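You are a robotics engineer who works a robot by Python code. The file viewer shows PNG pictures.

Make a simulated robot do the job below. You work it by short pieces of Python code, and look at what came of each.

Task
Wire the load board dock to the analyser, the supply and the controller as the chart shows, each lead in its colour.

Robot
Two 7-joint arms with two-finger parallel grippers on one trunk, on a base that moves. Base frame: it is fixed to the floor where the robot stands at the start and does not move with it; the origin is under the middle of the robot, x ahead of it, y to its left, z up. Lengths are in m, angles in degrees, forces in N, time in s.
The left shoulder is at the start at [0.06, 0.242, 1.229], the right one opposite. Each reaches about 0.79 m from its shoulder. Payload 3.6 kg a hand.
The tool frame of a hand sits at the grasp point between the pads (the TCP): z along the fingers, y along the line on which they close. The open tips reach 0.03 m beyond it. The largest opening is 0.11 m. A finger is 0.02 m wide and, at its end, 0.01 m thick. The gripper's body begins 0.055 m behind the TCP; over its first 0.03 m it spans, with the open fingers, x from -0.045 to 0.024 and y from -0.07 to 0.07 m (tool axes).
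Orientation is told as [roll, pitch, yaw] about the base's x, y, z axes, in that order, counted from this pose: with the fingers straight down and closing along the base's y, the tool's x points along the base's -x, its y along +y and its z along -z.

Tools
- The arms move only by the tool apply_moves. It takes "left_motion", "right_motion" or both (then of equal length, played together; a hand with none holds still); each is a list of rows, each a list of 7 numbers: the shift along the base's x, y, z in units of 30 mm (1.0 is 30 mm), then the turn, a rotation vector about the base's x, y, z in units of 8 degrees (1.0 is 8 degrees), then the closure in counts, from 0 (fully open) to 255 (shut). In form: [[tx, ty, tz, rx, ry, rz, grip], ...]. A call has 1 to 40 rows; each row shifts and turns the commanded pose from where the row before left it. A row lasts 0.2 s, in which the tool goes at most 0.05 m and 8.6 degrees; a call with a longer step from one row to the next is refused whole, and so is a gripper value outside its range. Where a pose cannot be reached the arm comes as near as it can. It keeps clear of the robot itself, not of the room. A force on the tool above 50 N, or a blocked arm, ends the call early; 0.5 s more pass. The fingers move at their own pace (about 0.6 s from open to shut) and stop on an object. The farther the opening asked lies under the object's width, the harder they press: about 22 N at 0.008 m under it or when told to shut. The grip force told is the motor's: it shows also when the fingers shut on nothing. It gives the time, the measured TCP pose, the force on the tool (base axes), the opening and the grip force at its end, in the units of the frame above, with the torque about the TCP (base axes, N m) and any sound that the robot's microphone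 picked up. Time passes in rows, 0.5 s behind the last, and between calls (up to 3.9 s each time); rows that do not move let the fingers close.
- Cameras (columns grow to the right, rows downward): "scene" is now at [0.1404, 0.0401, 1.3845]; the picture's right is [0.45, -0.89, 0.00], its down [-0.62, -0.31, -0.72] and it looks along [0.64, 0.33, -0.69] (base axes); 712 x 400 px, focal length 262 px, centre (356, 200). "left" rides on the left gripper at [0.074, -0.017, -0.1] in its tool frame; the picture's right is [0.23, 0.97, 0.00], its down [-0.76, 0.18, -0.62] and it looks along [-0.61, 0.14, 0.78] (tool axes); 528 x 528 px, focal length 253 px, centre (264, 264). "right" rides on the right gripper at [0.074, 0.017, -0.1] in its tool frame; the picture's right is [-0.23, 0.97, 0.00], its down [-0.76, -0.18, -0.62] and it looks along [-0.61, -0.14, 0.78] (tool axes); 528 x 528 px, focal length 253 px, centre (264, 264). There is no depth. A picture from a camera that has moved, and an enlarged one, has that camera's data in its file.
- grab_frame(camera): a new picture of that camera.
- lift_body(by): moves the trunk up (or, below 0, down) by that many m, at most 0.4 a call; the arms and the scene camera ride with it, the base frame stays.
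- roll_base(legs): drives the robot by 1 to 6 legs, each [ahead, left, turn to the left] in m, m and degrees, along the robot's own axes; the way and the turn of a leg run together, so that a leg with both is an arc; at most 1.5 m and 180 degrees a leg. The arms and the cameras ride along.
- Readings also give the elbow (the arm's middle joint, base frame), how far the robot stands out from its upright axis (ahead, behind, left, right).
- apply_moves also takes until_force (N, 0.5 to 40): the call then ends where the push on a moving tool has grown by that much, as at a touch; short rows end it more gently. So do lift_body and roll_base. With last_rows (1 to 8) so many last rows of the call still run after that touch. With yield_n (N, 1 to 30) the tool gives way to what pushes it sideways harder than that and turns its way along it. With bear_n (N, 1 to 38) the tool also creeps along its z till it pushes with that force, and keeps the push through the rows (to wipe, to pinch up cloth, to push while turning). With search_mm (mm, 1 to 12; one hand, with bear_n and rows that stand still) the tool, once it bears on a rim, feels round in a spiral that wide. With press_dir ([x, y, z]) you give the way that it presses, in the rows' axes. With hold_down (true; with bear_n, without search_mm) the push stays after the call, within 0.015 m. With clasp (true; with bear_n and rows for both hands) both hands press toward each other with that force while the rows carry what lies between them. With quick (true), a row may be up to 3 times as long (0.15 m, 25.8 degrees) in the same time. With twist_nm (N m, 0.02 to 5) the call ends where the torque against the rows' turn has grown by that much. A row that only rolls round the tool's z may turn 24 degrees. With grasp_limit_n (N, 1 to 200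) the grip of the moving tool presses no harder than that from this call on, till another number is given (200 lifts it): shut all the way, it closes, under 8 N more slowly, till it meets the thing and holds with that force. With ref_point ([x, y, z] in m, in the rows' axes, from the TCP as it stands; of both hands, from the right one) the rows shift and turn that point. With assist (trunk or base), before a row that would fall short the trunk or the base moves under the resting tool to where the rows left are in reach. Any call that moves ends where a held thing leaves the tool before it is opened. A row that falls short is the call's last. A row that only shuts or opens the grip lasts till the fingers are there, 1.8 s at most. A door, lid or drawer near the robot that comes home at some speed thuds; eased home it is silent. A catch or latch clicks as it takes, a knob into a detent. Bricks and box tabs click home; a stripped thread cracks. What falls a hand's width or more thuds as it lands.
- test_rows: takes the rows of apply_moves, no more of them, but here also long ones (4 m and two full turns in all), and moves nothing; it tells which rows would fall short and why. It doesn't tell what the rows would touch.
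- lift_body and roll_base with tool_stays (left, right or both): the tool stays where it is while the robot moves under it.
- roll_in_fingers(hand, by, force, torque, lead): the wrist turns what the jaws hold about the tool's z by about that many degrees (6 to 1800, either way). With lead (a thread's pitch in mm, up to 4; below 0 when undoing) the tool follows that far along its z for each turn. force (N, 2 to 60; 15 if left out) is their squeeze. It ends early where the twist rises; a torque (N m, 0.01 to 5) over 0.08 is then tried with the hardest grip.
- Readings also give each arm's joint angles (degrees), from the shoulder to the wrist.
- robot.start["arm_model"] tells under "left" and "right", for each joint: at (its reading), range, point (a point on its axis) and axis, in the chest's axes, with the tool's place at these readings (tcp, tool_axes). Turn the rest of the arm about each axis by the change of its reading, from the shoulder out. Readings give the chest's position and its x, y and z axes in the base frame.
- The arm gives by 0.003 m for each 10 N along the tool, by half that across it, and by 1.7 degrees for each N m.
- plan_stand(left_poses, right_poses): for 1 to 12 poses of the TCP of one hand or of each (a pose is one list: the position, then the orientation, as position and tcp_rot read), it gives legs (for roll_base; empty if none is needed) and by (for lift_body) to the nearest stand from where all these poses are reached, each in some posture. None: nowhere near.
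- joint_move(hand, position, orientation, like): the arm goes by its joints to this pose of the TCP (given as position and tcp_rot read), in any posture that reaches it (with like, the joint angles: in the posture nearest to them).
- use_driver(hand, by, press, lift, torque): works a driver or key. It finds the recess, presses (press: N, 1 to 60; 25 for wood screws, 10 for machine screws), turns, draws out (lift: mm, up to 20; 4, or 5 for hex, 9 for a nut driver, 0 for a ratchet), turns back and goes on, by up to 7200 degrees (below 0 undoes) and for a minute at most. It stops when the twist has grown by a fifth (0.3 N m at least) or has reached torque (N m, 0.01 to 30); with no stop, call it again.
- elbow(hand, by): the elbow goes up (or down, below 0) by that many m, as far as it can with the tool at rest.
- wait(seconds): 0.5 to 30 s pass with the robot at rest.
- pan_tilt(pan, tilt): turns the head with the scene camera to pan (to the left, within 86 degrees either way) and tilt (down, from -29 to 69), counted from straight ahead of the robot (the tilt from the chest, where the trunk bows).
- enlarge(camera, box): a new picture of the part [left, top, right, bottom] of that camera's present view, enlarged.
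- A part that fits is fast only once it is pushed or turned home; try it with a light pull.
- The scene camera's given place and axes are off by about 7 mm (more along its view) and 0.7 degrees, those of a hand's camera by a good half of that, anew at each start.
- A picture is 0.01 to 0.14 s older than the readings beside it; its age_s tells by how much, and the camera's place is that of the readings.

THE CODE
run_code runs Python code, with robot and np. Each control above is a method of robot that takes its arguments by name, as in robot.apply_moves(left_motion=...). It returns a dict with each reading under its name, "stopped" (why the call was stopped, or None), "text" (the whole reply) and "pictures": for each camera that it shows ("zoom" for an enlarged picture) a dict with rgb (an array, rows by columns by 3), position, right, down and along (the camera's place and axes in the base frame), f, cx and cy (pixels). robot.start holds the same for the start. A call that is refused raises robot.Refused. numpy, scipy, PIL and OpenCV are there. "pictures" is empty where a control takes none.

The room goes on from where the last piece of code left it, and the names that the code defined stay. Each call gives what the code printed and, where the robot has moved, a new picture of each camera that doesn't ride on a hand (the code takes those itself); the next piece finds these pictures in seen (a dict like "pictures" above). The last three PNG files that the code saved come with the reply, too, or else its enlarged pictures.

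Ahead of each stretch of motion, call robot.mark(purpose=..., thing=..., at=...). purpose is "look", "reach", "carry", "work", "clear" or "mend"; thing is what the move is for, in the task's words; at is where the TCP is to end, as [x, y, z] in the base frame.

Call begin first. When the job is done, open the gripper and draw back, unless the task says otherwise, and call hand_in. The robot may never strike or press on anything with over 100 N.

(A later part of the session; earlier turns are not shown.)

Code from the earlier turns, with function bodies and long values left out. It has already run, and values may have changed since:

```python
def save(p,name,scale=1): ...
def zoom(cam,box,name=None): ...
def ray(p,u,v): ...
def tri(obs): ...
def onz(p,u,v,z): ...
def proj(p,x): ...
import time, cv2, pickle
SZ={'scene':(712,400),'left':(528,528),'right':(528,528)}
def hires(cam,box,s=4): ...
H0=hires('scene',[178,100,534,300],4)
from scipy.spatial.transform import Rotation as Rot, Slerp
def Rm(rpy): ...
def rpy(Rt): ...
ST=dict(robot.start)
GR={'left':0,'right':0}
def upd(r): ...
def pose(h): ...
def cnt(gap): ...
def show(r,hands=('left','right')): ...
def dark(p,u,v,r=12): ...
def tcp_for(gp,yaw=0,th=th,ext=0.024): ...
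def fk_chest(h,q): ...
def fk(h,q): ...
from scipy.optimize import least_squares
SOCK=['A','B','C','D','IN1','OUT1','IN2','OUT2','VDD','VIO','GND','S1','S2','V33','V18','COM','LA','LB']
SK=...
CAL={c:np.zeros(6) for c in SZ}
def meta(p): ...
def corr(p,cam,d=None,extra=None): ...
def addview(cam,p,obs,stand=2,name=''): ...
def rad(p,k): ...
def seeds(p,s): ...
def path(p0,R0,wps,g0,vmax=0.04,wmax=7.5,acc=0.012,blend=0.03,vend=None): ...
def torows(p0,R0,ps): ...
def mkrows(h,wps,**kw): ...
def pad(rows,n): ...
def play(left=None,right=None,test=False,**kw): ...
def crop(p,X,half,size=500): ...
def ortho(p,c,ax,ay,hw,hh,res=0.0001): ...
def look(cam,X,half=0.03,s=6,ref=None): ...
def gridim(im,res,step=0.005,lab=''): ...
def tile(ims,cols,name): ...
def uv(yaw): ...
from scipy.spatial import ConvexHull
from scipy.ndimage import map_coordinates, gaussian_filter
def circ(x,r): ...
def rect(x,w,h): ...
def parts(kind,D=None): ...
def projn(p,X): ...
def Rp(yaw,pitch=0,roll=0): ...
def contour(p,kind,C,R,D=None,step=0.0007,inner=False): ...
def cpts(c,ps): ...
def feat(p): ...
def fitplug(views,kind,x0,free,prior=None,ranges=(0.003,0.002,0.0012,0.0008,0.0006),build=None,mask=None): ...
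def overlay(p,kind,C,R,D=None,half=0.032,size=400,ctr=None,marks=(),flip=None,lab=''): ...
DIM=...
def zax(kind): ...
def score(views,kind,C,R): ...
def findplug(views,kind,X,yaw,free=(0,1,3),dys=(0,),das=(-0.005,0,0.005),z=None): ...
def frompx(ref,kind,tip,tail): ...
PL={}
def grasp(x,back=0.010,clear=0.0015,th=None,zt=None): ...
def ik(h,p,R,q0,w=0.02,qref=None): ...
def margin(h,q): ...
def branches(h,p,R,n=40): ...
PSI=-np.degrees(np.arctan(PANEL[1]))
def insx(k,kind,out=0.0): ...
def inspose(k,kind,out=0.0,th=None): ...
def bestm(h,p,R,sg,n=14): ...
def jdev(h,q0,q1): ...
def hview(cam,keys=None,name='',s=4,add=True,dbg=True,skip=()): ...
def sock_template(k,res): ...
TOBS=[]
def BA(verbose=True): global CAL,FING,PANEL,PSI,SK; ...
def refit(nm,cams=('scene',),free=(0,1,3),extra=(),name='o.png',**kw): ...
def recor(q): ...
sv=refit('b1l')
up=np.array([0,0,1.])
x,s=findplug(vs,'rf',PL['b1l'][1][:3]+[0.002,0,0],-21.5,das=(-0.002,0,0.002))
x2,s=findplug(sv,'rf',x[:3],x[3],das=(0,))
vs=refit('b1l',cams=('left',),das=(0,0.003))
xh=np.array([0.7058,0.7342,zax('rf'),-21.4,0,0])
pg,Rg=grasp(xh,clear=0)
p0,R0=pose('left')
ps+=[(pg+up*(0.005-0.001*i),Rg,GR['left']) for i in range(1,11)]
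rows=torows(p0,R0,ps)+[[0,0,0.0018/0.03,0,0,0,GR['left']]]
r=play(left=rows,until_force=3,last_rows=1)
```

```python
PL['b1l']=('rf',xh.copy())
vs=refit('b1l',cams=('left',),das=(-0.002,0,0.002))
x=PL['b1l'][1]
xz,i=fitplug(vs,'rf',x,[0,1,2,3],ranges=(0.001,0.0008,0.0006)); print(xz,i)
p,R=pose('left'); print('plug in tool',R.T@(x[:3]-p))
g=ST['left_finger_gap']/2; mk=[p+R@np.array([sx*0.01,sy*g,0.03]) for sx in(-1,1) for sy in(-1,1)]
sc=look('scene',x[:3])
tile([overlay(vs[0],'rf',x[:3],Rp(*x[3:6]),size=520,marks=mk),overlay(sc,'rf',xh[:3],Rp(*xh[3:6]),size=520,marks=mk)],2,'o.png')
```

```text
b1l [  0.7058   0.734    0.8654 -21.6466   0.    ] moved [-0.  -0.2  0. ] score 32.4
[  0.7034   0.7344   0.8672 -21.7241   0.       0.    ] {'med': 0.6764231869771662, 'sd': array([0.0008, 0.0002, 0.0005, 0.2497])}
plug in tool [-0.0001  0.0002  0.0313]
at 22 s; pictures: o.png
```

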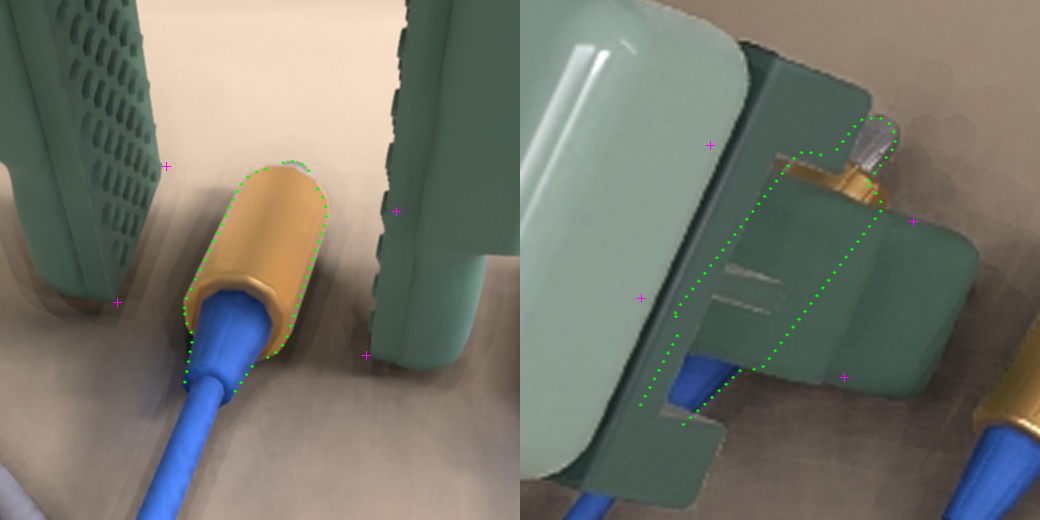

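```python
HELD={}
def still(h,n,g=None): return [[0,0,0,0,0,0,float(GR[h] if g is None else g)]]*n
def pl(h,rows,**kw): return play(**{h:rows},**kw)
def sethold(h,nm):
    kind,x=PL[nm]; p,R=pose(h); c=R.T@(x[:3]-p); c[1]=0
    a=R.T@Rp(*x[3:6])[:,0]; th=np.degrees(np.arctan2(a[2],-a[0]))
    HELD[h]=dict(nm=nm,kind=kind,c=c,th=th,yaw=0.,roll=0.,c0=c.copy(),th0=th); print('held',HELD[h])
def heldR(H):  # plug axes in tool frame
    return (Rm([0,-H['th'],0]).T)@Rp(H['yaw'],0,H['roll'])
def plugpose(h):
    H=HELD[h]; p,R=pose(h); return p+R@H['c'],R@heldR(H)
def toolfor(h,k,gap,S=None):
    """tool pose with the pin tip 'gap' in front of socket k"""
    H=HELD[h]; D=DIM[H['kind']]; Rw=Rp(PSI); R=Rw@heldR(H).T
    C=(SK[k] if S is None else S)-Rw[:,0]*(D['L']/2+D['pl']+gap); return C-R@H['c'],R
robot.mark(purpose='reach',thing='blue lead for RF B',at=list(map(float,pose('left')[0]-up*0.001)))
r=pl('left',[[0,0,-0.0011/0.03,0,0,0,GR['left']]]+still('left',1,255))
sethold('left','b1l')
if 0.008<r['left_finger_gap']<0.0135:
    p0,R0=pose('left'); p1,R1=toolfor('left','B',0.012)
    robot.mark(purpose='carry',thing='blue lead to RF B',at=list(map(float,p1)))
    r=pl('left',mkrows('left',[(p0+up*0.04,R0,255),(p1-uv(PSI)[0]*0.04,R1,255),(p1,R1,255)],vmax=0.025,acc=0.008)+still('left',2))
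    C,Rw=plugpose('left'); v=look('left',C+Rw[:,0]*0.01,half=0.05); sc=look('scene',C)
    tile([overlay(v,'rf',C,Rw,size=600,half=0.04,marks=[SK['B']]),overlay(sc,'rf',C,Rw,size=600,half=0.04,marks=[SK['B']])],2,'o.png')
```

```text
stopped: None clock 22.5
left [0.6937, 0.7381, 0.892] [0.1, -24.9, -21.7] F [-1.0, -0.6, 0.2] T [-0.04, 0.01, 0.0] gap 0.0118 gf 21.9 q [70.3, 60.5, -91.0, 115.3, 67.5, -64.7, 61.4] elb [0.4485, 0.9857, 1.1508]
  > left joints allow a turn about the tool's z of: [250.0, -110.0]
held {'nm': 'b1l', 'kind': 'rf', 'c': array([-0.0004,  0.    ,  0.0295]), 'th': np.float64(24.900051243048438), 'yaw': 0.0, 'roll': 0.0, 'c0': array([-0.0004,  0.    ,  0.0295]), 'th0': np.float64(24.900051243048438)}
stopped: None clock 24.8
left [0.7844, 0.7235, 0.9427] [-0.2, -25.1, -0.9] F [-0.3, 0.0, -0.2] T [0.02, 0.05, 0.0] gap 0.0118 gf 21.4 q [78.1, 46.7, -86.6, 99.8, 77.6, -80.3, 80.9] elb [0.5118, 0.9347, 1.1579]
  > left joints allow a turn about the tool's z of: [250.0, -90.0]
at 25 s; pictures: scene, o.png
```

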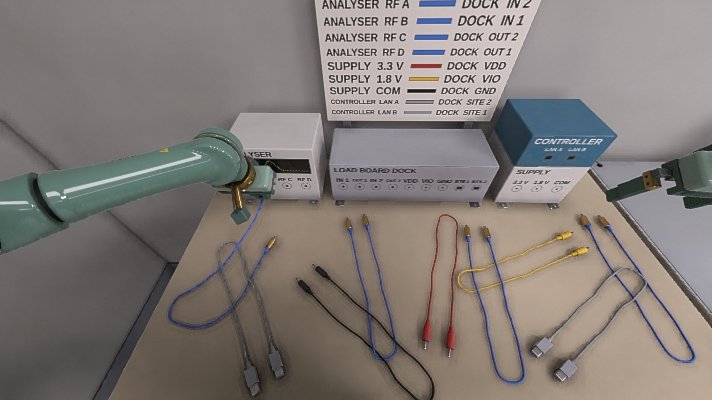

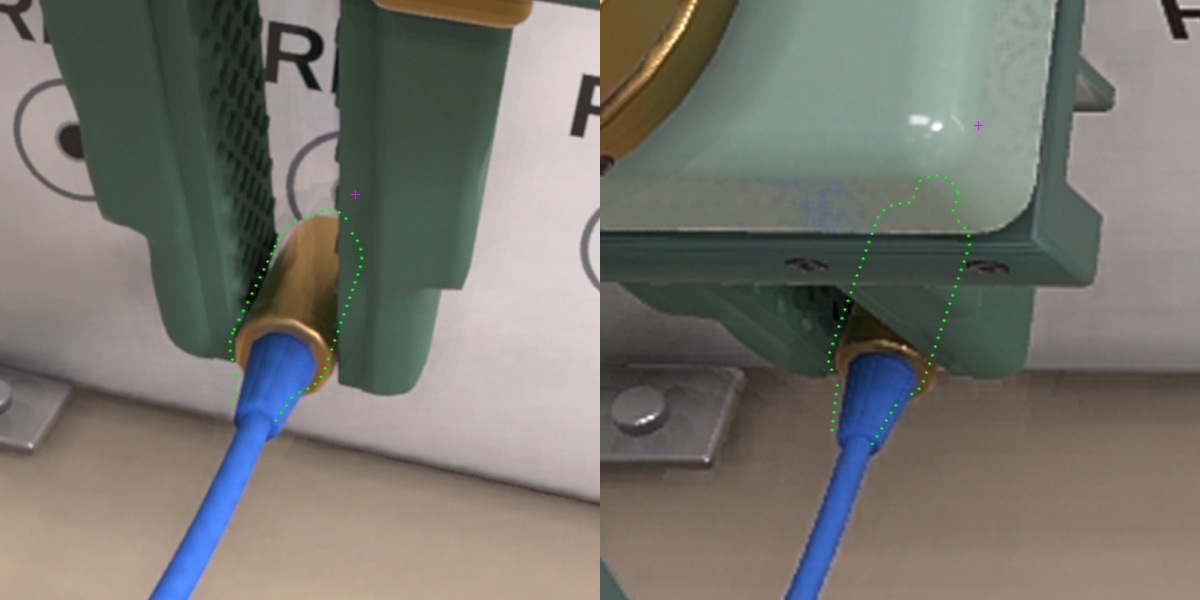

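```python
for k in DIM: DIM[k].update(b0=0.0046,b1=0.0028,bl=0.012)
def parts(kind,D=None):
    D={**DIM[kind],**(D or {})}; a=D['L']/2; t=a+D['pl']
    boot=np.vstack([circ(-a,D['b0']),circ(-a-D['bl'],D['b1'])])
    if kind=='lan': return [np.vstack([rect(-a,D['w'],D['h']),rect(a,D['w'],D['h'])]),np.vstack([rect(a,D['nw'],D['nh']),rect(t-0.0015,D['nw'],D['nh']),rect(t,D['nw']-0.001,D['nh']-0.001)]),boot]
    c=0.0007
    return [np.vstack([circ(-a,D['r']-c),circ(-a+c,D['r']),circ(a-c,D['r']),circ(a,D['r']-c)]),np.vstack([circ(a,D['pr']),circ(t-0.0015,D['pr']),circ(t,D['pr']*0.5)]),boot]
def occluded(p,X):
    occ=np.zeros(len(X),bool)
    for (tp,R,gap) in p.get('tools',[]):
        o=R.T@(p['position']-tp); d=(X-tp)@R-o; g=gap/2
        boxes=[([-0.0105,g-0.0012,-0.06],[0.0105,g+0.011,0.0305]),([-0.0105,-g-0.011,-0.06],[0.0105,-g+0.0012,0.0305]),([-0.0105,g,-0.06],[0.0105,g+0.019,0.012]),([-0.0105,-g-0.019,-0.06],[0.0105,-g,0.012])]
        if p['cam']=='scene': boxes+=[([-0.026,-0.072,-0.2],[0.026,0.072,-0.045])]
        for lo,hi in boxes:
            with np.errstate(all='ignore'):
                t0=(np.array(lo)-o)/d; t1=(np.array(hi)-o)/d
            tn=np.minimum(t0,t1).max(1); tf=np.maximum(t0,t1).min(1)
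            occ|=(tn<tf)&(tn>0)&((1-tn)*np.linalg.norm(d,axis=1)>0.003)
    return occ
def contour(p,kind,C,R,D=None,step=0.0007):
    ps=parts(kind,D); U=[projn(p,C+x@R.T) for x in ps]; Hs=[ConvexHull(u) for u in U]
    pxm=p['f']/((C-p['position'])@p['along']); out=[]
    behind=(R.T@(p['position']-C))[0]<-0.02
    for i,(u,h) in enumerate(zip(U,Hs)):
        vs=h.vertices; carry=0
        for a,b in zip(vs,np.roll(vs,-1)):
            e=u[b]-u[a]; l=np.linalg.norm(e)
            if l<1e-6: continue
            n=np.array([e[1],-e[0]])/l; s=carry
            while s<l:
                q=u[a]+e*s/l; ok=True
                for j,hj in enumerate(Hs):
                    if j!=i and (hj.equations[:,:2]@q+hj.equations[:,2]).max()<0.0003*pxm and not(behind and kind=='rf' and i==2): ok=False
                if i==2 and ps[2][a,0]<-0.02 and ps[2][b,0]<-0.02: ok=False
                if ok: out.append((i,a,b,s/l,n[0],n[1]))
                s+=step*pxm
            carry=s-l
    out=np.array(out)
    if 'tools' in p:
        keep=~occluded(p,C+cpts(out,ps)@R.T)
        if keep.sum()>2: out=out[keep]
        else: out=out[:1]
    return out,pxm
_look=look
def look(cam,X,half=0.03,s=6,ref=None):
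    q=_look(cam,X,half,s,ref); q['tools']=[(*pose(h),ST[h+'_finger_gap']) for h in(('left','right') if cam=='scene' else (cam,))]; return q
keys=['r','L','b0','b1']
b=lambda x:(x[:3],Rp(*x[3:6]),dict(zip(keys,x[6:])))
xx,i=fitplug(vs+sv,'rf',[*PL['b1l'][1],*[DIM['rf'][k] for k in keys]],[0,1,3,6,7,8,9],build=b,ranges=(0.001,0.0008,0.0006)); print(xx,i)
xx,i=fitplug(vs,'rf',[*PL['b1l'][1],*[DIM['rf'][k] for k in keys]],[0,1,3,6,7,8,9],build=b,ranges=(0.001,0.0008,0.0006)); print(xx*1000,i)
tile([overlay(vs[0],'rf',*b(xx),size=700,half=0.022)],1,'o.png')
cb,obs=hview('left',name='L4')
```

```text
[  0.7059   0.7339   0.8654 -21.758    0.       0.       0.0064   0.0251   0.0043   0.0027] {'med': 0.37658902354248214, 'sd': array([0.0001, 0.0001, 0.1871, 0.    , 0.0002, 0.0001, 0.0001])}
[   705.7254    733.937     865.4117 -21737.5155      0.          0.          6.429      24.8034      4.3437      2.6837] {'med': 0.25271670406853775, 'sd': array([0.0002, 0.0001, 0.1989, 0.    , 0.0003, 0.0001, 0.0001])}
C 0.96 right -0.35 down 0.00 mm |
at 25 s; pictures: o.png, sock_left.png
```

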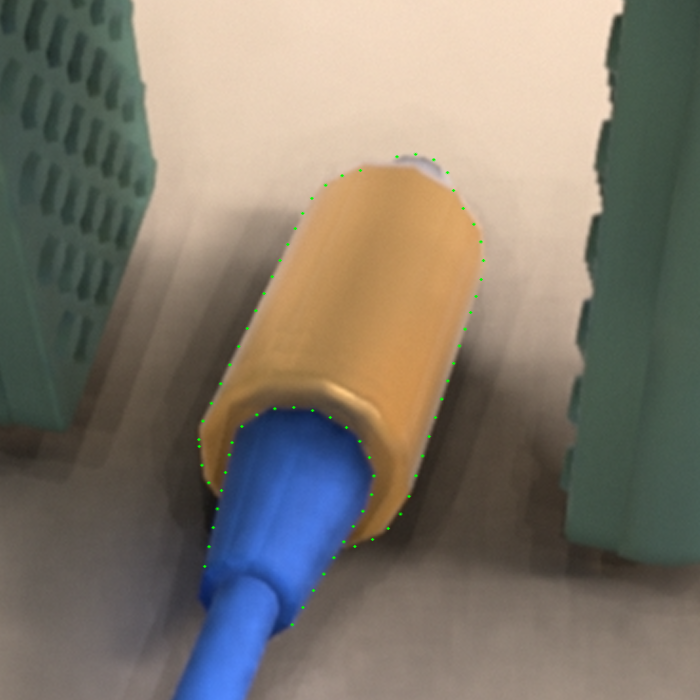

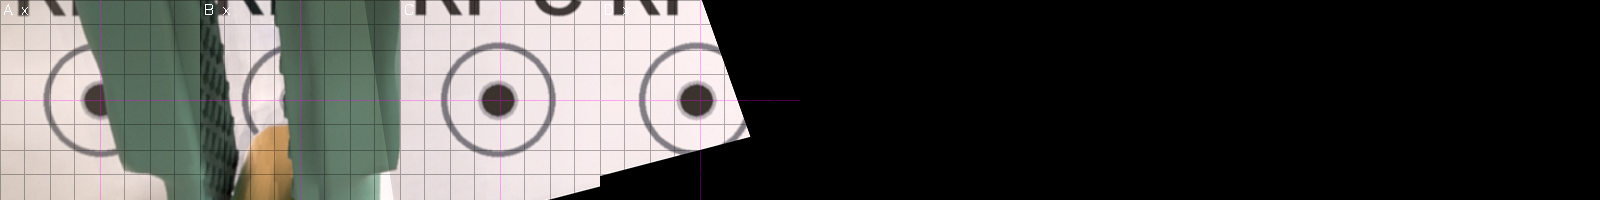

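```python
DIM['rf'].update(r=0.0064,L=0.0248,b0=0.00435,b1=0.0027,pl=0.009); DIM['ban'].update(b0=0.00435,b1=0.0027); DIM['lan'].update(b0=0.00435,b1=0.0027)
RING=0.0111
def rings(cam,k,fitr=False,n=2,s=5,sig=(0.001,0.002,0.002)):
    """shift of the panel near socket k as this camera sees it now"""
    ref=corr(robot.grab_frame(camera=cam)['pictures'][cam],cam); W,H=SZ[cam]
    ks=sorted(SOCK,key=lambda j:np.linalg.norm(SK[j]-SK[k]))[:5]; ks=[j for j in ks if np.linalg.norm(SK[j]-SK[k])<0.101]
    U=np.clip(np.array([proj(ref,SK[j]) for j in ks]),0,W); big=corr(hires(cam,[*(U.min(0)-22),*(U.max(0)+22)],4),cam)
    g=cv2.GaussianBlur(np.asarray(big['rgb']).astype(np.float32),(0,0),0.7); e1,e2=uv(PSI)[1],np.array([0,0,1.]); a=uv(PSI)[0]
    A=np.linspace(0,2*np.pi,72,endpoint=False); E=np.cos(A)[:,None]*e1+np.sin(A)[:,None]*e2
    Cs=np.repeat(np.array([SK[j] for j in ks]),72,0); Es=np.tile(E,(len(ks),1)); blue=np.repeat([j[0]=='L' for j in ks],72); own=np.repeat(ks,72)
    d=np.zeros(3); rr=RING
    for rg in(0.003,0.0012,0.0007):
        ts=np.arange(-rg-0.001,rg+0.00101,0.00005); X=(Cs+d)[:,None]+Es[:,None]*(rr+ts)[None,:,None]; Q=projn(big,X.reshape(-1,3)).reshape(*X.shape[:2],2)-0.5
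        pr=np.stack([map_coordinates(g[...,c],[Q[...,1],Q[...,0]],order=1,mode='constant') for c in range(3)],-1)
        val=np.where(blue[:,None],pr[...,2]-pr[...,0],pr.mean(-1)); m=20
        lft,rgt,mid=val[:,:-2*m],val[:,2*m:],cv2.blur(val,(9,1))[:,m:-m]
        ridge=np.minimum(lft,rgt)-mid-0.5*np.abs(lft-rgt); kk=ridge.argmax(1); i=np.arange(len(kk)); st=ridge[i,kk]
        side=pr[i,kk]; green=(side[:,1]-side[:,0]>12)&(side[:,1]>side[:,2])
        ok=(st>0.13*np.maximum(lft[i,kk],40))&~green&(kk>0)&(kk<ridge.shape[1]-1)&(side.max(1)>50)
        # centroid
        T=np.zeros(len(kk))
        for j in np.where(ok)[0]:
            w=np.clip(np.linspace(val[j,kk[j]],val[j,kk[j]+2*m],2*m+1)-val[j,kk[j]:kk[j]+2*m+1]-0.3*st[j],0,None); T[j]=(w*ts[kk[j]:kk[j]+2*m+1]).sum()/max(w.sum(),1e-6)
        Xo=(Cs+d+Es*(rr+T)[:,None])[ok]; rays=Xo-big['position']; wt=np.exp(-np.linalg.norm(Cs[ok]-SK[k],axis=1)/0.15)
        def res(z):
            dd=z[:3]*1e-3; r_=z[3]*1e-3 if fitr else RING; c=Cs[ok]+dd
            P=big['position']+rays*(((c-big['position'])@a)/(rays@a))[:,None]
            return np.concatenate([wt*(np.linalg.norm(P-c,axis=1)-r_)/0.00015,dd/np.array(sig)*2,[(z[3]-11.1)*0.1]])
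        s_=least_squares(res,[*(d*1000),rr*1000],loss='cauchy',f_scale=max(1,rg*1000)); d=s_.x[:3]*1e-3; rr=s_.x[3]*1e-3 if fitr else RING
    sd=np.sqrt(np.diag(np.linalg.pinv(s_.jac.T@s_.jac)))*2
    print('rings',{j:int((own[ok]==j).sum()) for j in ks},'shift mm',(d*1000).round(2),'sd',sd[:3].round(2),'r %.2f'%(rr*1000),'med %.2f'%np.median(np.abs(s_.fun)))
    return d,big
def inhand(h,scene=False,sg=0.0006,name=None,rg=(0.002,0.0012,0.0008,0.0006)):
    H=HELD[h]; C,Rw=plugpose(h); p,R=pose(h); vs=[look(h,C,half=0.033)]+([look('scene',C)] if scene else [])
    def b(x): return p+R@x[:3],R@heldR(dict(th=x[4],yaw=x[3],roll=x[5])),None
    # sliding prior along the camera ray only
    o=R.T@(vs[0]['position']-p); ray_=H['c0']-o; ray_/=np.linalg.norm(ray_); perp=np.cross(ray_,[0,1,0]); perp/=np.linalg.norm(perp); B=np.array([ray_,np.cross(perp,ray_),perp]).T
    bb=lambda x:b([*(H['c0']+B@x[:3]),*x[3:6]])
    best=None
    for dth in(0,-4,4):
        x0=[*(B.T@(H['c']-H['c0'])),H['yaw'],H['th']+dth,H['roll']]
        x,i=fitplug(vs,H['kind'],x0,[0,1,2,3,4]+([5] if H['kind']=='lan' else []),prior={0:(0,sg),3:(0,2.0),5:(0,2.0)},build=bb,ranges=rg)
        s=score(vs,H['kind'],*bb(x)[:2])
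        if best is None or s>best[0]: best=(s,x,i)
    s,x,i=best
    H.update(c=H['c0']+B@x[:3],yaw=x[3],th=x[4],roll=x[5])
    print('in hand: shift mm',((H['c']-H['c0'])*1000).round(2),'tip down by %.1f deg, yaw %.1f roll %.1f'%(H['th0']-H['th'],H['yaw'],H['roll']),'score %.1f'%s,'sd',(i['sd'][:3]*1000).round(2),i['sd'][3:].round(2))
    return vs
d,big=rings('left','B',fitr=True)
d,big=rings('left','B')
vs=inhand('left',scene=True)
C,Rw=plugpose('left'); print(rpy(pose('left')[1]),Rw[:,0])
tile([overlay(v,'rf',C,Rw,size=600,half=0.025,marks=[SK['B']+d]) for v in vs],2,'o.png')
vs=inhand('left')
```

```text
rings {'B': 21, 'C': 72, 'A': 37, 'D': 72} shift mm [ 0.95  0.22 -0.51] sd [0.16 0.05 0.1 ] r 10.88 med 0.14
rings {'B': 21, 'C': 72, 'A': 37, 'D': 72} shift mm [ 1.47  0.12 -0.8 ] sd [0.17 0.06 0.13] r 11.10 med 0.66
in hand: shift mm [-0.07 -0.82  0.38] tip down by 2.0 deg, yaw -0.4 roll 0.0 score 39.3 sd [0.47 0.11 0.16] [0.47 0.82]
[ -0.2 -25.1  -0.9] [ 0.999  -0.0235  0.0376]
in hand: shift mm [-0.58 -0.65  1.36] tip down by 2.1 deg, yaw -0.4 roll 0.0 score 41.7 sd [1.13 0.13 0.21] [0.53 1.05]
at 25 s; pictures: o.png
```

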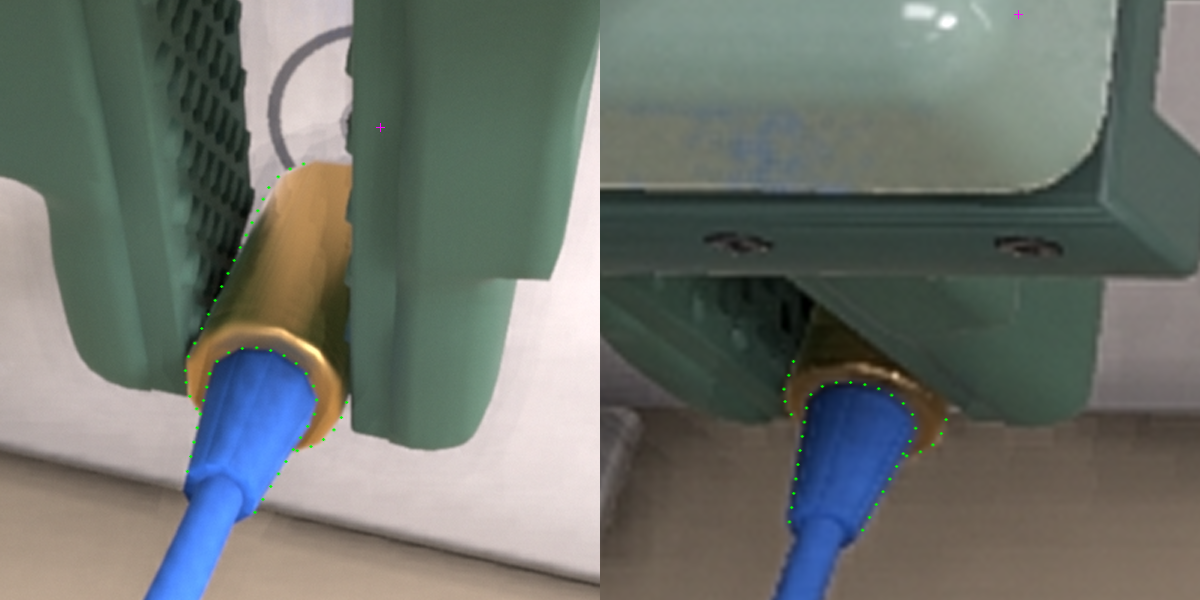

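```python
RING=0.01088
d,big=rings('left','B'); vs=inhand('left',scene=True)
def depth(h,k,d=0):
    H=HELD[h]; D=DIM[H['kind']]; C,Rw=plugpose(h); tip=C+Rw[:,0]*(D['L']/2+D['pl']); e=Rp(PSI).T@(tip-SK[k]-d)
    print('tip past panel %.1f of %.1f mm; left %.1f up %.1f'%(e[0]*1000,D['pl']*1000,e[1]*1000,e[2]*1000)); return e
def push(h,k,d,force=12,over=0.005,step=0.0015,hold=0):
    S=SK[k]+d; D=DIM[HELD[h]['kind']]; p0,R0=pose(h); p1,R1=toolfor(h,k,0.003,S); a=uv(PSI)[0]
    robot.mark(purpose='work',thing='plug into '+NAME[k],at=list(map(float,p1+a*(0.003+D['pl']))))
    ps=path(p0,R0,[(p1,R1,255)],255,vmax=0.004,wmax=2,acc=0.004,vend=0.01); n=int(np.ceil((0.003+D['pl']+over)/step))
    ps+=[(p1+a*step*(i+1),R1,255) for i in range(n)]
    r=pl(h,torows(p0,R0,ps),until_force=force); print(len(ps),'rows'); depth(h,k,d); return r
NAME=dict(A='analyser RF A',B='analyser RF B',C='analyser RF C',D='analyser RF D',IN1='dock IN 1',IN2='dock IN 2',OUT1='dock OUT 1',OUT2='dock OUT 2',VDD='dock VDD',VIO='dock VIO',GND='dock GND',S1='dock SITE 1',S2='dock SITE 2',V33='supply 3.3 V',V18='supply 1.8 V',COM='supply COM',LA='controller LAN A',LB='controller LAN B')
depth('left','B',d)
r=push('left','B',d)
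C,Rw=plugpose('left'); v=look('left',C)
tile([overlay(v,'rf',C,Rw,size=500,half=0.03,marks=[SK['B']+d])],1,'o.png')
```

```text
rings {'B': 21, 'C': 72, 'A': 37, 'D': 72} shift mm [ 0.94  0.22 -0.51] sd [0.12 0.04 0.08] r 10.88 med 0.14
in hand: shift mm [-0.08 -0.84  0.41] tip down by 2.0 deg, yaw -0.5 roll 0.0 score 39.6 sd [0.46 0.12 0.17] [0.47 0.87]
tip past panel -13.8 of 9.0 mm; left -0.0 up 3.2
stopped: stopped in row 12 (left hand): the force on the tool changed by as much as was asked; the commanded pose now lies on the row's line, as far along as the tool got clock 27.8
left [0.8024, 0.7211, 0.9406] [-0.4, -22.6, -0.6] F [-5.0, -0.3, 3.1] T [-0.02, 0.0, 0.0] gap 0.0118 gf 22.0 q [78.8, 43.5, -85.9, 93.0, 81.8, -80.6, 76.6] elb [0.5238, 0.924, 1.158]
  > left joints allow a turn about the tool's z of: [250.0, -90.0]
  > stopped in row 12 (left hand): the force on the tool changed by as much as was asked; the commanded pose now lies on the row's line, as far along as the tool got
16 rows
tip past panel 3.1 of 9.0 mm; left -2.1 up -0.4
at 28 s; pictures: scene, o.png
```

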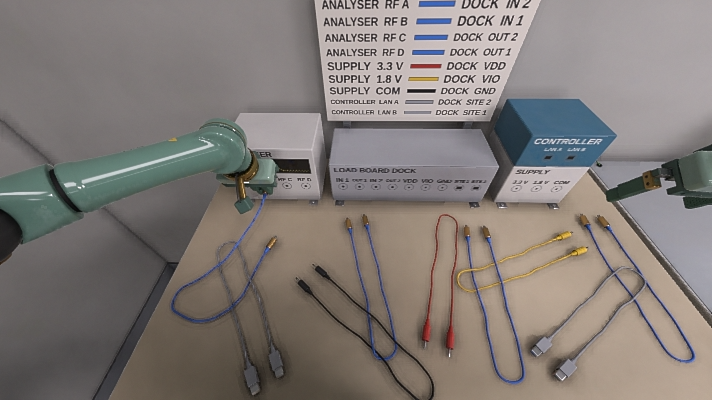

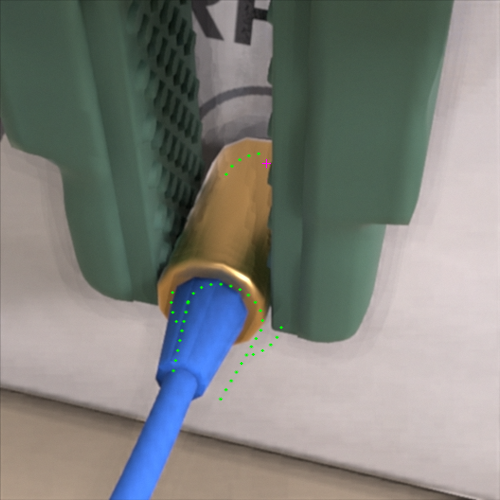

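```python
def camtool(v):
    p,R,g=v['tools'][0]; raw=v['raw']; M=np.array([raw['right'],raw['down'],raw['along']]).T
    return R.T@(raw['position']-p),R.T@M
for q in (vs[0],v,look('left',C)):
    t,M=camtool(q); print(t*1000,M[:,2],M[:,0],q['raw']['position'],q['age_s'])
print(robot.start['pictures'].keys(), [k for k in r.keys()])
t=robot.test_rows(left_motion=still('left',1)); print(t['text'],t.keys())
d2,big=rings('left','B')
p,R=pose('left'); pf,Rf,_=fk('left',ST['left_joint angles']); print(p,pf,rpy(Rf),ST['chest position'])
```

```text
[ 72.7008 -18.239  -98.7032] [-0.6078  0.1428  0.7812] [ 0.2274  0.9738 -0.0013] [0.6764 0.7073 1.0013] 0.03
[ 71.7755 -16.0849 -98.9824] [-0.608   0.1415  0.7812] [0.2279 0.9737 0.0009] [0.6979 0.7068 1.0045] 0.048
[ 71.7755 -16.0849 -98.9824] [-0.608   0.1415  0.7812] [0.2279 0.9737 0.0009] [0.6979 0.7068 1.0045] 0.048
dict_keys(['scene', 'right', 'left']) ['stopped', 'text', 'clock', 'left_position', 'left_tcp_rot', 'left_force', 'left_wrist_torque', 'left_finger_gap', 'left_grip_force', 'left_joint angles', 'left_elbow', 'right_position', 'right_tcp_rot', 'right_force', 'right_wrist_torque', 'right_finger_gap', 'right_grip_force', 'right_joint angles', 'right_elbow', "left joints allow a turn about the tool's z of", 'trunk travel left (down, up)', 'robot x, y, heading', 'stands out', 'chest position', 'chest axes', 'head pan, tilt', 'stopped in row 12 (left hand)', 'pictures']
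every row is in reach dict_keys(['stopped', 'text', 'every row is in reach', 'pictures'])
rings {'B': 12, 'C': 72, 'A': 58, 'D': 72} shift mm [ 1.69  0.42 -0.84] sd [0.11 0.05 0.08] r 10.88 med 0.16
[0.8024 0.7211 0.9406] [0.8025 0.7209 0.9396] [ -0.3164 -22.797   -0.6628] [0.2692, 0.4858, 1.2311]
at 28 s; pictures: scene, 204_zoom.png, 205_zoom.png, 206_zoom.png
```

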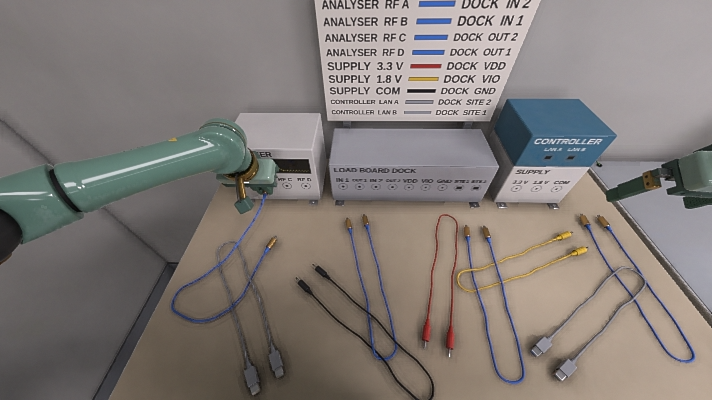

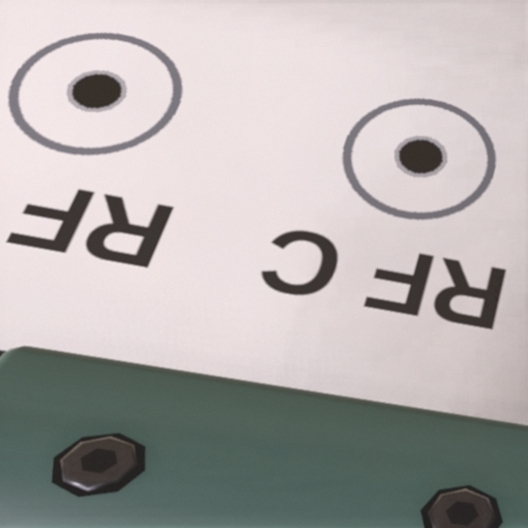

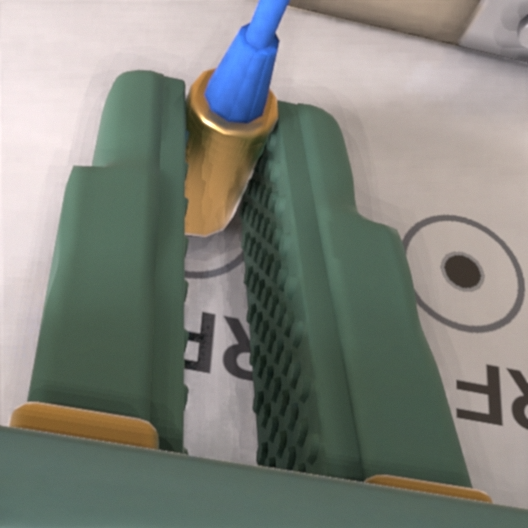

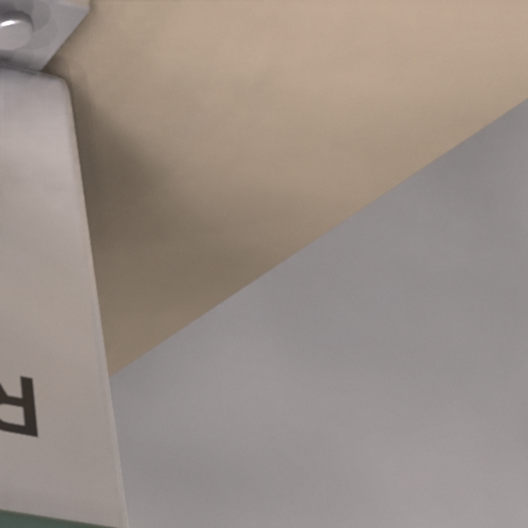

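```python
# fixed camera-in-tool transforms
NOM={'left':[],'right':[]}
def rawM(raw):
    M=np.array([raw['right'],raw['down'],raw['along']],float).T; U,_,Vt=np.linalg.svd(M); return U@Vt
for h in NOM:
    p=np.array(robot.start[h+'_position']);R=Rm(robot.start[h+'_tcp_rot']); raw=robot.start['pictures'][h]; NOM[h].append((R.T@(np.array(raw['position'])-p),R.T@rawM(raw)))
for h,raw,p,R,*_ in TOBS[::4]: NOM[h].append((R.T@(raw['position']-p),R.T@rawM(raw)))
for q in(vs[0],v): NOM['left'].append(camtool(q))
for h in NOM: print(h,[(t*1000).round(1) for t,M in NOM[h]])
def nominal(h):
    S=np.diag([1,-1,1.]); o='right' if h=='left' else 'left'
    ts=[t for t,M in NOM[h]]+[np.array([0.074,-0.017 if h=='left' else 0.017,-0.1])]*2
    return np.mean(ts,0),Rot.from_matrix([M for t,M in NOM[h]]).mean().as_matrix()
TC={}
def solveTC():
    hs=('left','right'); Ms={h:nominal(h)[1]@Rot.from_rotvec(CAL[h][3:]).as_matrix() for h in hs}
    def res(x):
        r=list(x[6:9]/np.array([0.0005,0.0005,0.0005]))
        for i,h in enumerate(hs):
            t,M=nominal(h); r+=list((x[3*i:3*i+3]-(t+M@CAL[h][:3]))/0.0012)
        for h,raw,p,R,sx,sy,g,u in TOBS:
            t=x[3*hs.index(h):][:3]; M=Ms[h]; q=dict(position=t,right=M[:,0],down=M[:,1],along=M[:,2],f=raw['f'],cx=raw['cx'],cy=raw['cy'])
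            X=np.array([sx*(0.01+x[6]),sy*(g+x[7]),0.03+x[8]]); r+=list((proj(q,X)-np.array(u))/(0.0002*q['f']/np.linalg.norm(X-t)))
        return np.array(r)
    s=least_squares(res,np.r_[nominal('left')[0],nominal('right')[0],0,0,0],x_scale=1e-3); print(s.x*1000,np.sqrt(np.mean(s.fun**2)))
    for i,h in enumerate(hs): TC[h]=(s.x[3*i:3*i+3],Ms[h]); print(h,'from BA',(nominal(h)[0]+nominal(h)[1]@CAL[h][:3])*1000)
solveTC()
EST={}
def fuse(h,cmd=None):
    p=np.array(ST[h+'_position'],float);R=Rm(ST[h+'_tcp_rot']); raw=robot.grab_frame(camera=h)['pictures'][h]
    NOM[h].append((R.T@(np.array(raw['position'])-p),R.T@rawM(raw))); t,M=nominal(h)
    R2=rawM(raw)@M.T; Rs=[R,R2]+([cmd[1]] if cmd else []); Rf=Rot.from_matrix(Rs).mean().as_matrix()
    p2=np.array(raw['position'])-Rf@t; EST[h]=(np.mean([p,p2]+([cmd[0]]*2 if cmd else []),0),Rf)
def pose(h): return EST[h][0].copy(),EST[h][1].copy()
_corr=corr
def corr(p,cam,d=None,extra=None):
    if cam=='scene' or d is not None: return _corr(p,cam,d,extra)
    tp,R=pose(cam); t,M=TC[cam]; q=dict(p); M2=R@M
    q.update(position=tp+R@t,right=M2[:,0],down=M2[:,1],along=M2[:,2],cam=cam); return q
def play(left=None,right=None,test=False,**kw):
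    n=max(len(left or []),len(right or [])); a={}
    if left: a['left_motion']=pad(left,n)
    if right: a['right_motion']=pad(right,n)
    if test:
        r=robot.test_rows(**a); print(n,'rows:',r['text']); return r
    r=upd(robot.apply_moves(**a,**kw))
    for h,rows in(('left',left),('right',right)):
        if not rows: continue
        GR[h]=rows[-1][6]; p,R=pose(h)
        for row in rows: p=p+np.array(row[:3])*0.03; R=Rot.from_rotvec(np.radians(np.array(row[3:6])*8)).as_matrix()@R
        free=not kw and not r['stopped'] and np.linalg.norm(p-r[h+'_position'])<0.003 and np.linalg.norm(r[h+'_force'])<3 and np.degrees(Rot.from_matrix(R@Rm(r[h+'_tcp_rot']).T).magnitude())<0.7
        fuse(h,(p,R) if free else None)
    show(r,[h for h,m in(('left',left),('right',right)) if m]); return r
def show(r,hands=('left','right')):
    for h in hands:
        print('t',r.get('clock'),h,r[h+'_position'],r[h+'_tcp_rot'],'F',r[h+'_force'],'gap',r[h+'_finger_gap'],'gf',r[h+'_grip_force'],'q',np.round(r[h+'_joint angles']).astype(int))
    known=('clock','left_','right_','trunk travel','robot x','stands out','chest ','head pan','left joints allow','right joints allow')
    for l in r['text'].split('\n'):
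        if not l.startswith(known): print('  >',l)
fuse('left'); fuse('right')
HELD['left']['c']=HELD['left']['c0'].copy()
d,big=rings('left','B'); vs=inhand('left'); depth('left','B',d)
C,Rw=plugpose('left'); tile([overlay(vs[0],'rf',C,Rw,size=500,half=0.03,marks=[SK['B']+d])],1,'o.png')
```

```text
left [array([  73.1,  -19. , -100.8]), array([  72.5,  -17.6, -100.7]), array([ 72.7, -18.2, -98.7]), array([ 71.8, -16.1, -99. ])]
right [array([  73.5,   16.6, -101. ]), array([ 74.7,  16.8, -99.5])]
[  72.9719  -21.0689 -102.1859   74.7463   17.9096  -97.9083   -0.4656    0.3055   -0.1299] 0.7051142652879286
left from BA [  73.4076  -21.1234 -101.7831]
right from BA [ 74.1617  18.0289 -99.0596]
rings {'B': 11, 'C': 72, 'A': 58, 'D': 70} shift mm [ 1.   -0.2  -0.22] sd [0.11 0.05 0.08] r 10.88 med 0.18
in hand: shift mm [-0.62  0.04 -0.38] tip down by 5.5 deg, yaw -0.3 roll 0.0 score 45.0 sd [0.38 0.16 0.14] [0.6  0.79]
tip past panel 3.8 of 9.0 mm; left -0.1 up 1.5
at 28 s; pictures: o.png
```

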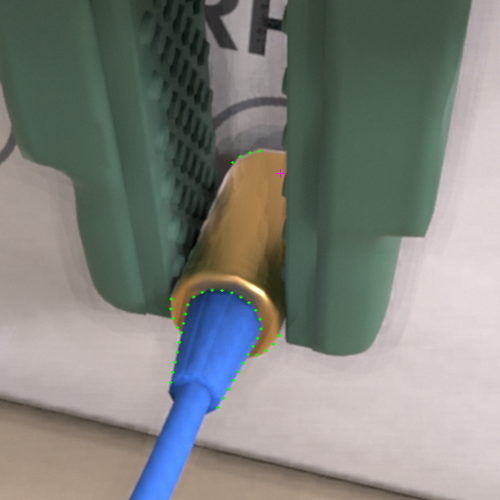

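```python
a=uv(PSI)[0]
def row(h,dp,drv=(0,0,0),g=None): return [*map(float,np.array(dp)/0.03),*map(float,np.array(drv)/8),float(GR[h] if g is None else g)]
rows=[row('left',a*0.0003+up*0.0012)]+[row('left',a*0.001)]*11
r=pl('left',rows,until_force=15)
d,big=rings('left','B'); vs=inhand('left'); depth('left','B',d)
C,Rw=plugpose('left'); tile([overlay(vs[0],'rf',C,Rw,size=500,half=0.03,marks=[SK['B']+d]),overlay(look('scene',C),'rf',C,Rw,size=500,half=0.03)],2,'o.png')
```

```text
t 30.8 left [0.8081, 0.7211, 0.9409] [-0.2, -22.0, -0.8] F [-6.7, 0.8, 1.0] gap 0.0118 gf 22.2 q [ 79  43 -86  91  83 -81  75]
  > heard: snap
  > stopped in row 12 (left hand): the force on the tool changed by as much as was asked; the commanded pose now lies on the row's line, as far along as the tool got
rings {'B': 12, 'C': 72, 'A': 72, 'D': 64} shift mm [ 0.6  -0.33  0.1 ] sd [0.11 0.05 0.09] r 10.88 med 0.20
in hand: shift mm [-0.56  0.05 -0.31] tip down by 5.1 deg, yaw -0.2 roll 0.0 score 43.9 sd [0.38 0.15 0.15] [0.55 0.83]
tip past panel 8.0 of 9.0 mm; left -0.1 up 1.2
at 31 s; pictures: scene, o.png
```

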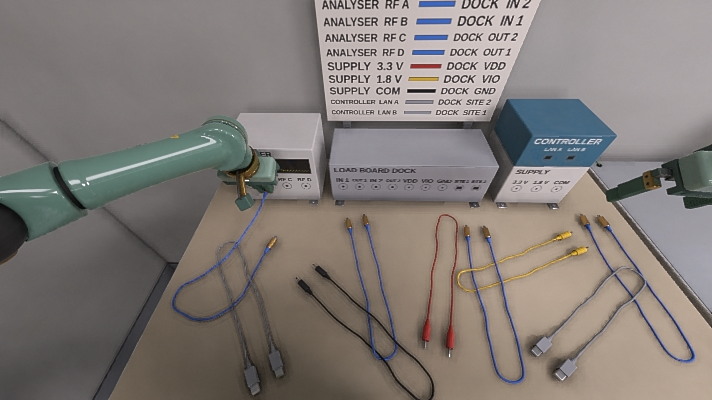

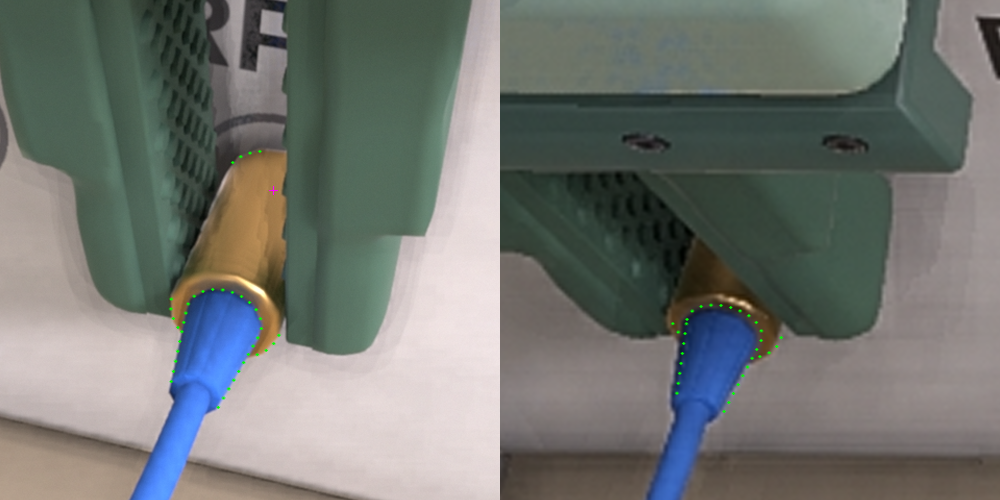

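```python
robot.mark(purpose='work',thing='light pull on the plug in analyser RF B',at=list(map(float,pose('left')[0]-a*0.002)))
r=pl('left',[row('left',-a*0.0011)]*2+still('left',2))
d,big=rings('left','B'); vs=inhand('left'); depth('left','B',d)
C,Rw=plugpose('left'); tile([overlay(vs[0],'rf',C,Rw,size=400,half=0.03,marks=[SK['B']+d])],1,'o.png')
```

```text
t 31.6 left [0.8076, 0.7209, 0.9405] [-0.3, -23.0, -0.4] F [-1.3, -1.7, 0.4] gap 0.0118 gf 21.8 q [ 79  43 -86  92  82 -80  76]
rings {'B': 11, 'C': 72, 'A': 72, 'D': 65} shift mm [ 0.83 -0.41 -0.25] sd [0.11 0.05 0.08] r 10.88 med 0.19
in hand: shift mm [-0.54  0.02 -0.31] tip down by 5.1 deg, yaw -0.2 roll 0.0 score 43.9 sd [0.38 0.15 0.15] [0.56 0.86]
tip past panel 7.9 of 9.0 mm; left -0.1 up 1.3
at 32 s; pictures: scene, o.png
```

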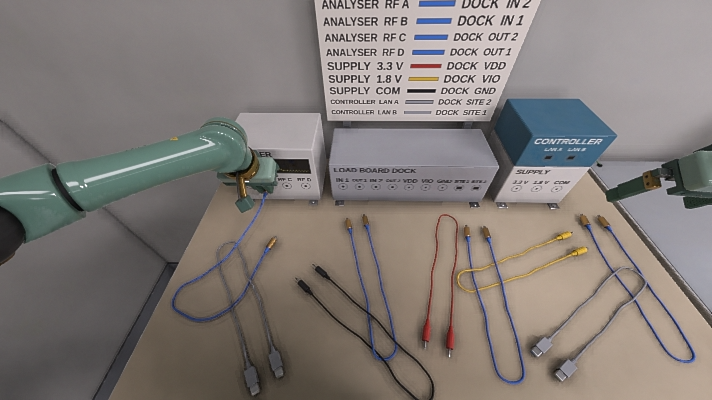

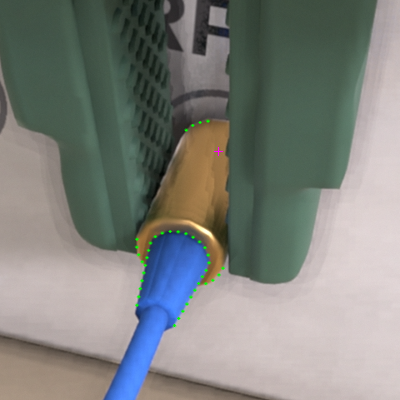

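```python
r=pl('left',[row('left',-a*0.0011)]*2+still('left',2))
d,big=rings('left','B'); vs=inhand('left'); depth('left','B',d)
C,Rw=plugpose('left'); tile([overlay(vs[0],'rf',C,Rw,size=300,half=0.03,marks=[SK['B']+d])],1,'o.png')
```

```text
t 32.5 left [0.8072, 0.722, 0.941] [-0.3, -23.2, -0.5] F [4.4, -2.7, 0.5] gap 0.0118 gf 22.3 q [ 79  43 -86  93  81 -80  77]
rings {'B': 10, 'C': 72, 'A': 72, 'D': 65} shift mm [ 0.92 -0.28  0.26] sd [0.1  0.05 0.08] r 10.88 med 0.12
in hand: shift mm [-0.58  0.   -0.35] tip down by 5.4 deg, yaw -0.3 roll 0.0 score 43.8 sd [0.38 0.15 0.15] [0.57 0.84]
tip past panel 7.8 of 9.0 mm; left -0.1 up 1.5
at 33 s; pictures: scene, o.png
```

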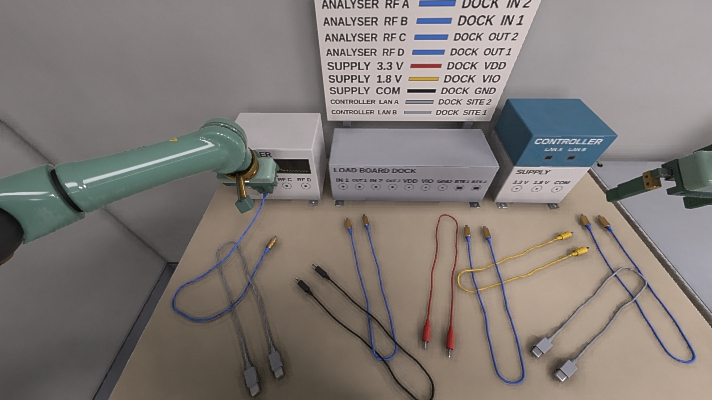

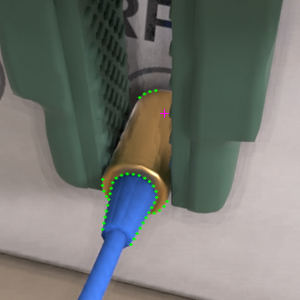

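```python
OPEN=cnt(0.030)
def hover(h,nm,release=False,via=(),hz=0.025,other=None,thing=None,gap=0.030,th=None,rise=0.03,vmax=0.035):
    pg,Rg=grasp(PL[nm][1],th=th); p0,R0=pose(h); g=cnt(gap); wps=[]; pre=[]
    if release:
        p1=p0+up*rise-uv(PSI)[0]*0.012
        robot.mark(purpose='clear',thing='plug just seated',at=list(map(float,p1)))
        pl(h,still(h,1,cnt(0.026))); HELD.pop(h,None); p0,R0=pose(h); wps.append((p1,R0,GR[h]))
    robot.mark(purpose='reach',thing=thing or 'next plug',at=list(map(float,pg)))
    wps+=[(p,Rg if R is None else R,g) for p,R in via]+[(pg+up*hz,Rg,g)]
    return pl(h,mkrows(h,wps,vmax=vmax,acc=0.01))
sv=refit('b1r')
pg,Rg=grasp(PL['b1r'][1])
r=hover('left','b1r',release=True,via=[(pg+[0.01,0,0.065],None)],thing='other plug of the blue lead, for IN 1')
vs=refit('b1r',cams=('left',),das=(-0.002,0,0.002))
sc=look('scene',SK['B'],half=0.08); save(sc,'s.png')
```

```text
b1r [  0.6924   0.6946   0.8657 -18.57     0.    ] moved [ 0.1 -0.1  0.7] score 27.6
t 34.0 left [0.807, 0.7221, 0.9411] [-0.3, -23.2, -0.5] F [0.4, 0.4, 0.3] gap 0.0256 gf 0.0 q [ 79  43 -86  92  81 -80  76]
t 36.2 left [0.6773, 0.7, 0.9163] [0.1, -24.8, -18.6] F [0.0, 0.3, 0.4] gap 0.0297 gf 0.1 q [ 70  57 -88 122  69 -77  76]
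b1r [  0.6939   0.6935   0.8657 -19.5277   0.    ] moved [ 1.5 -1.2  0. ] score 36.5
at 36 s; pictures: scene, o.png, s.png
```

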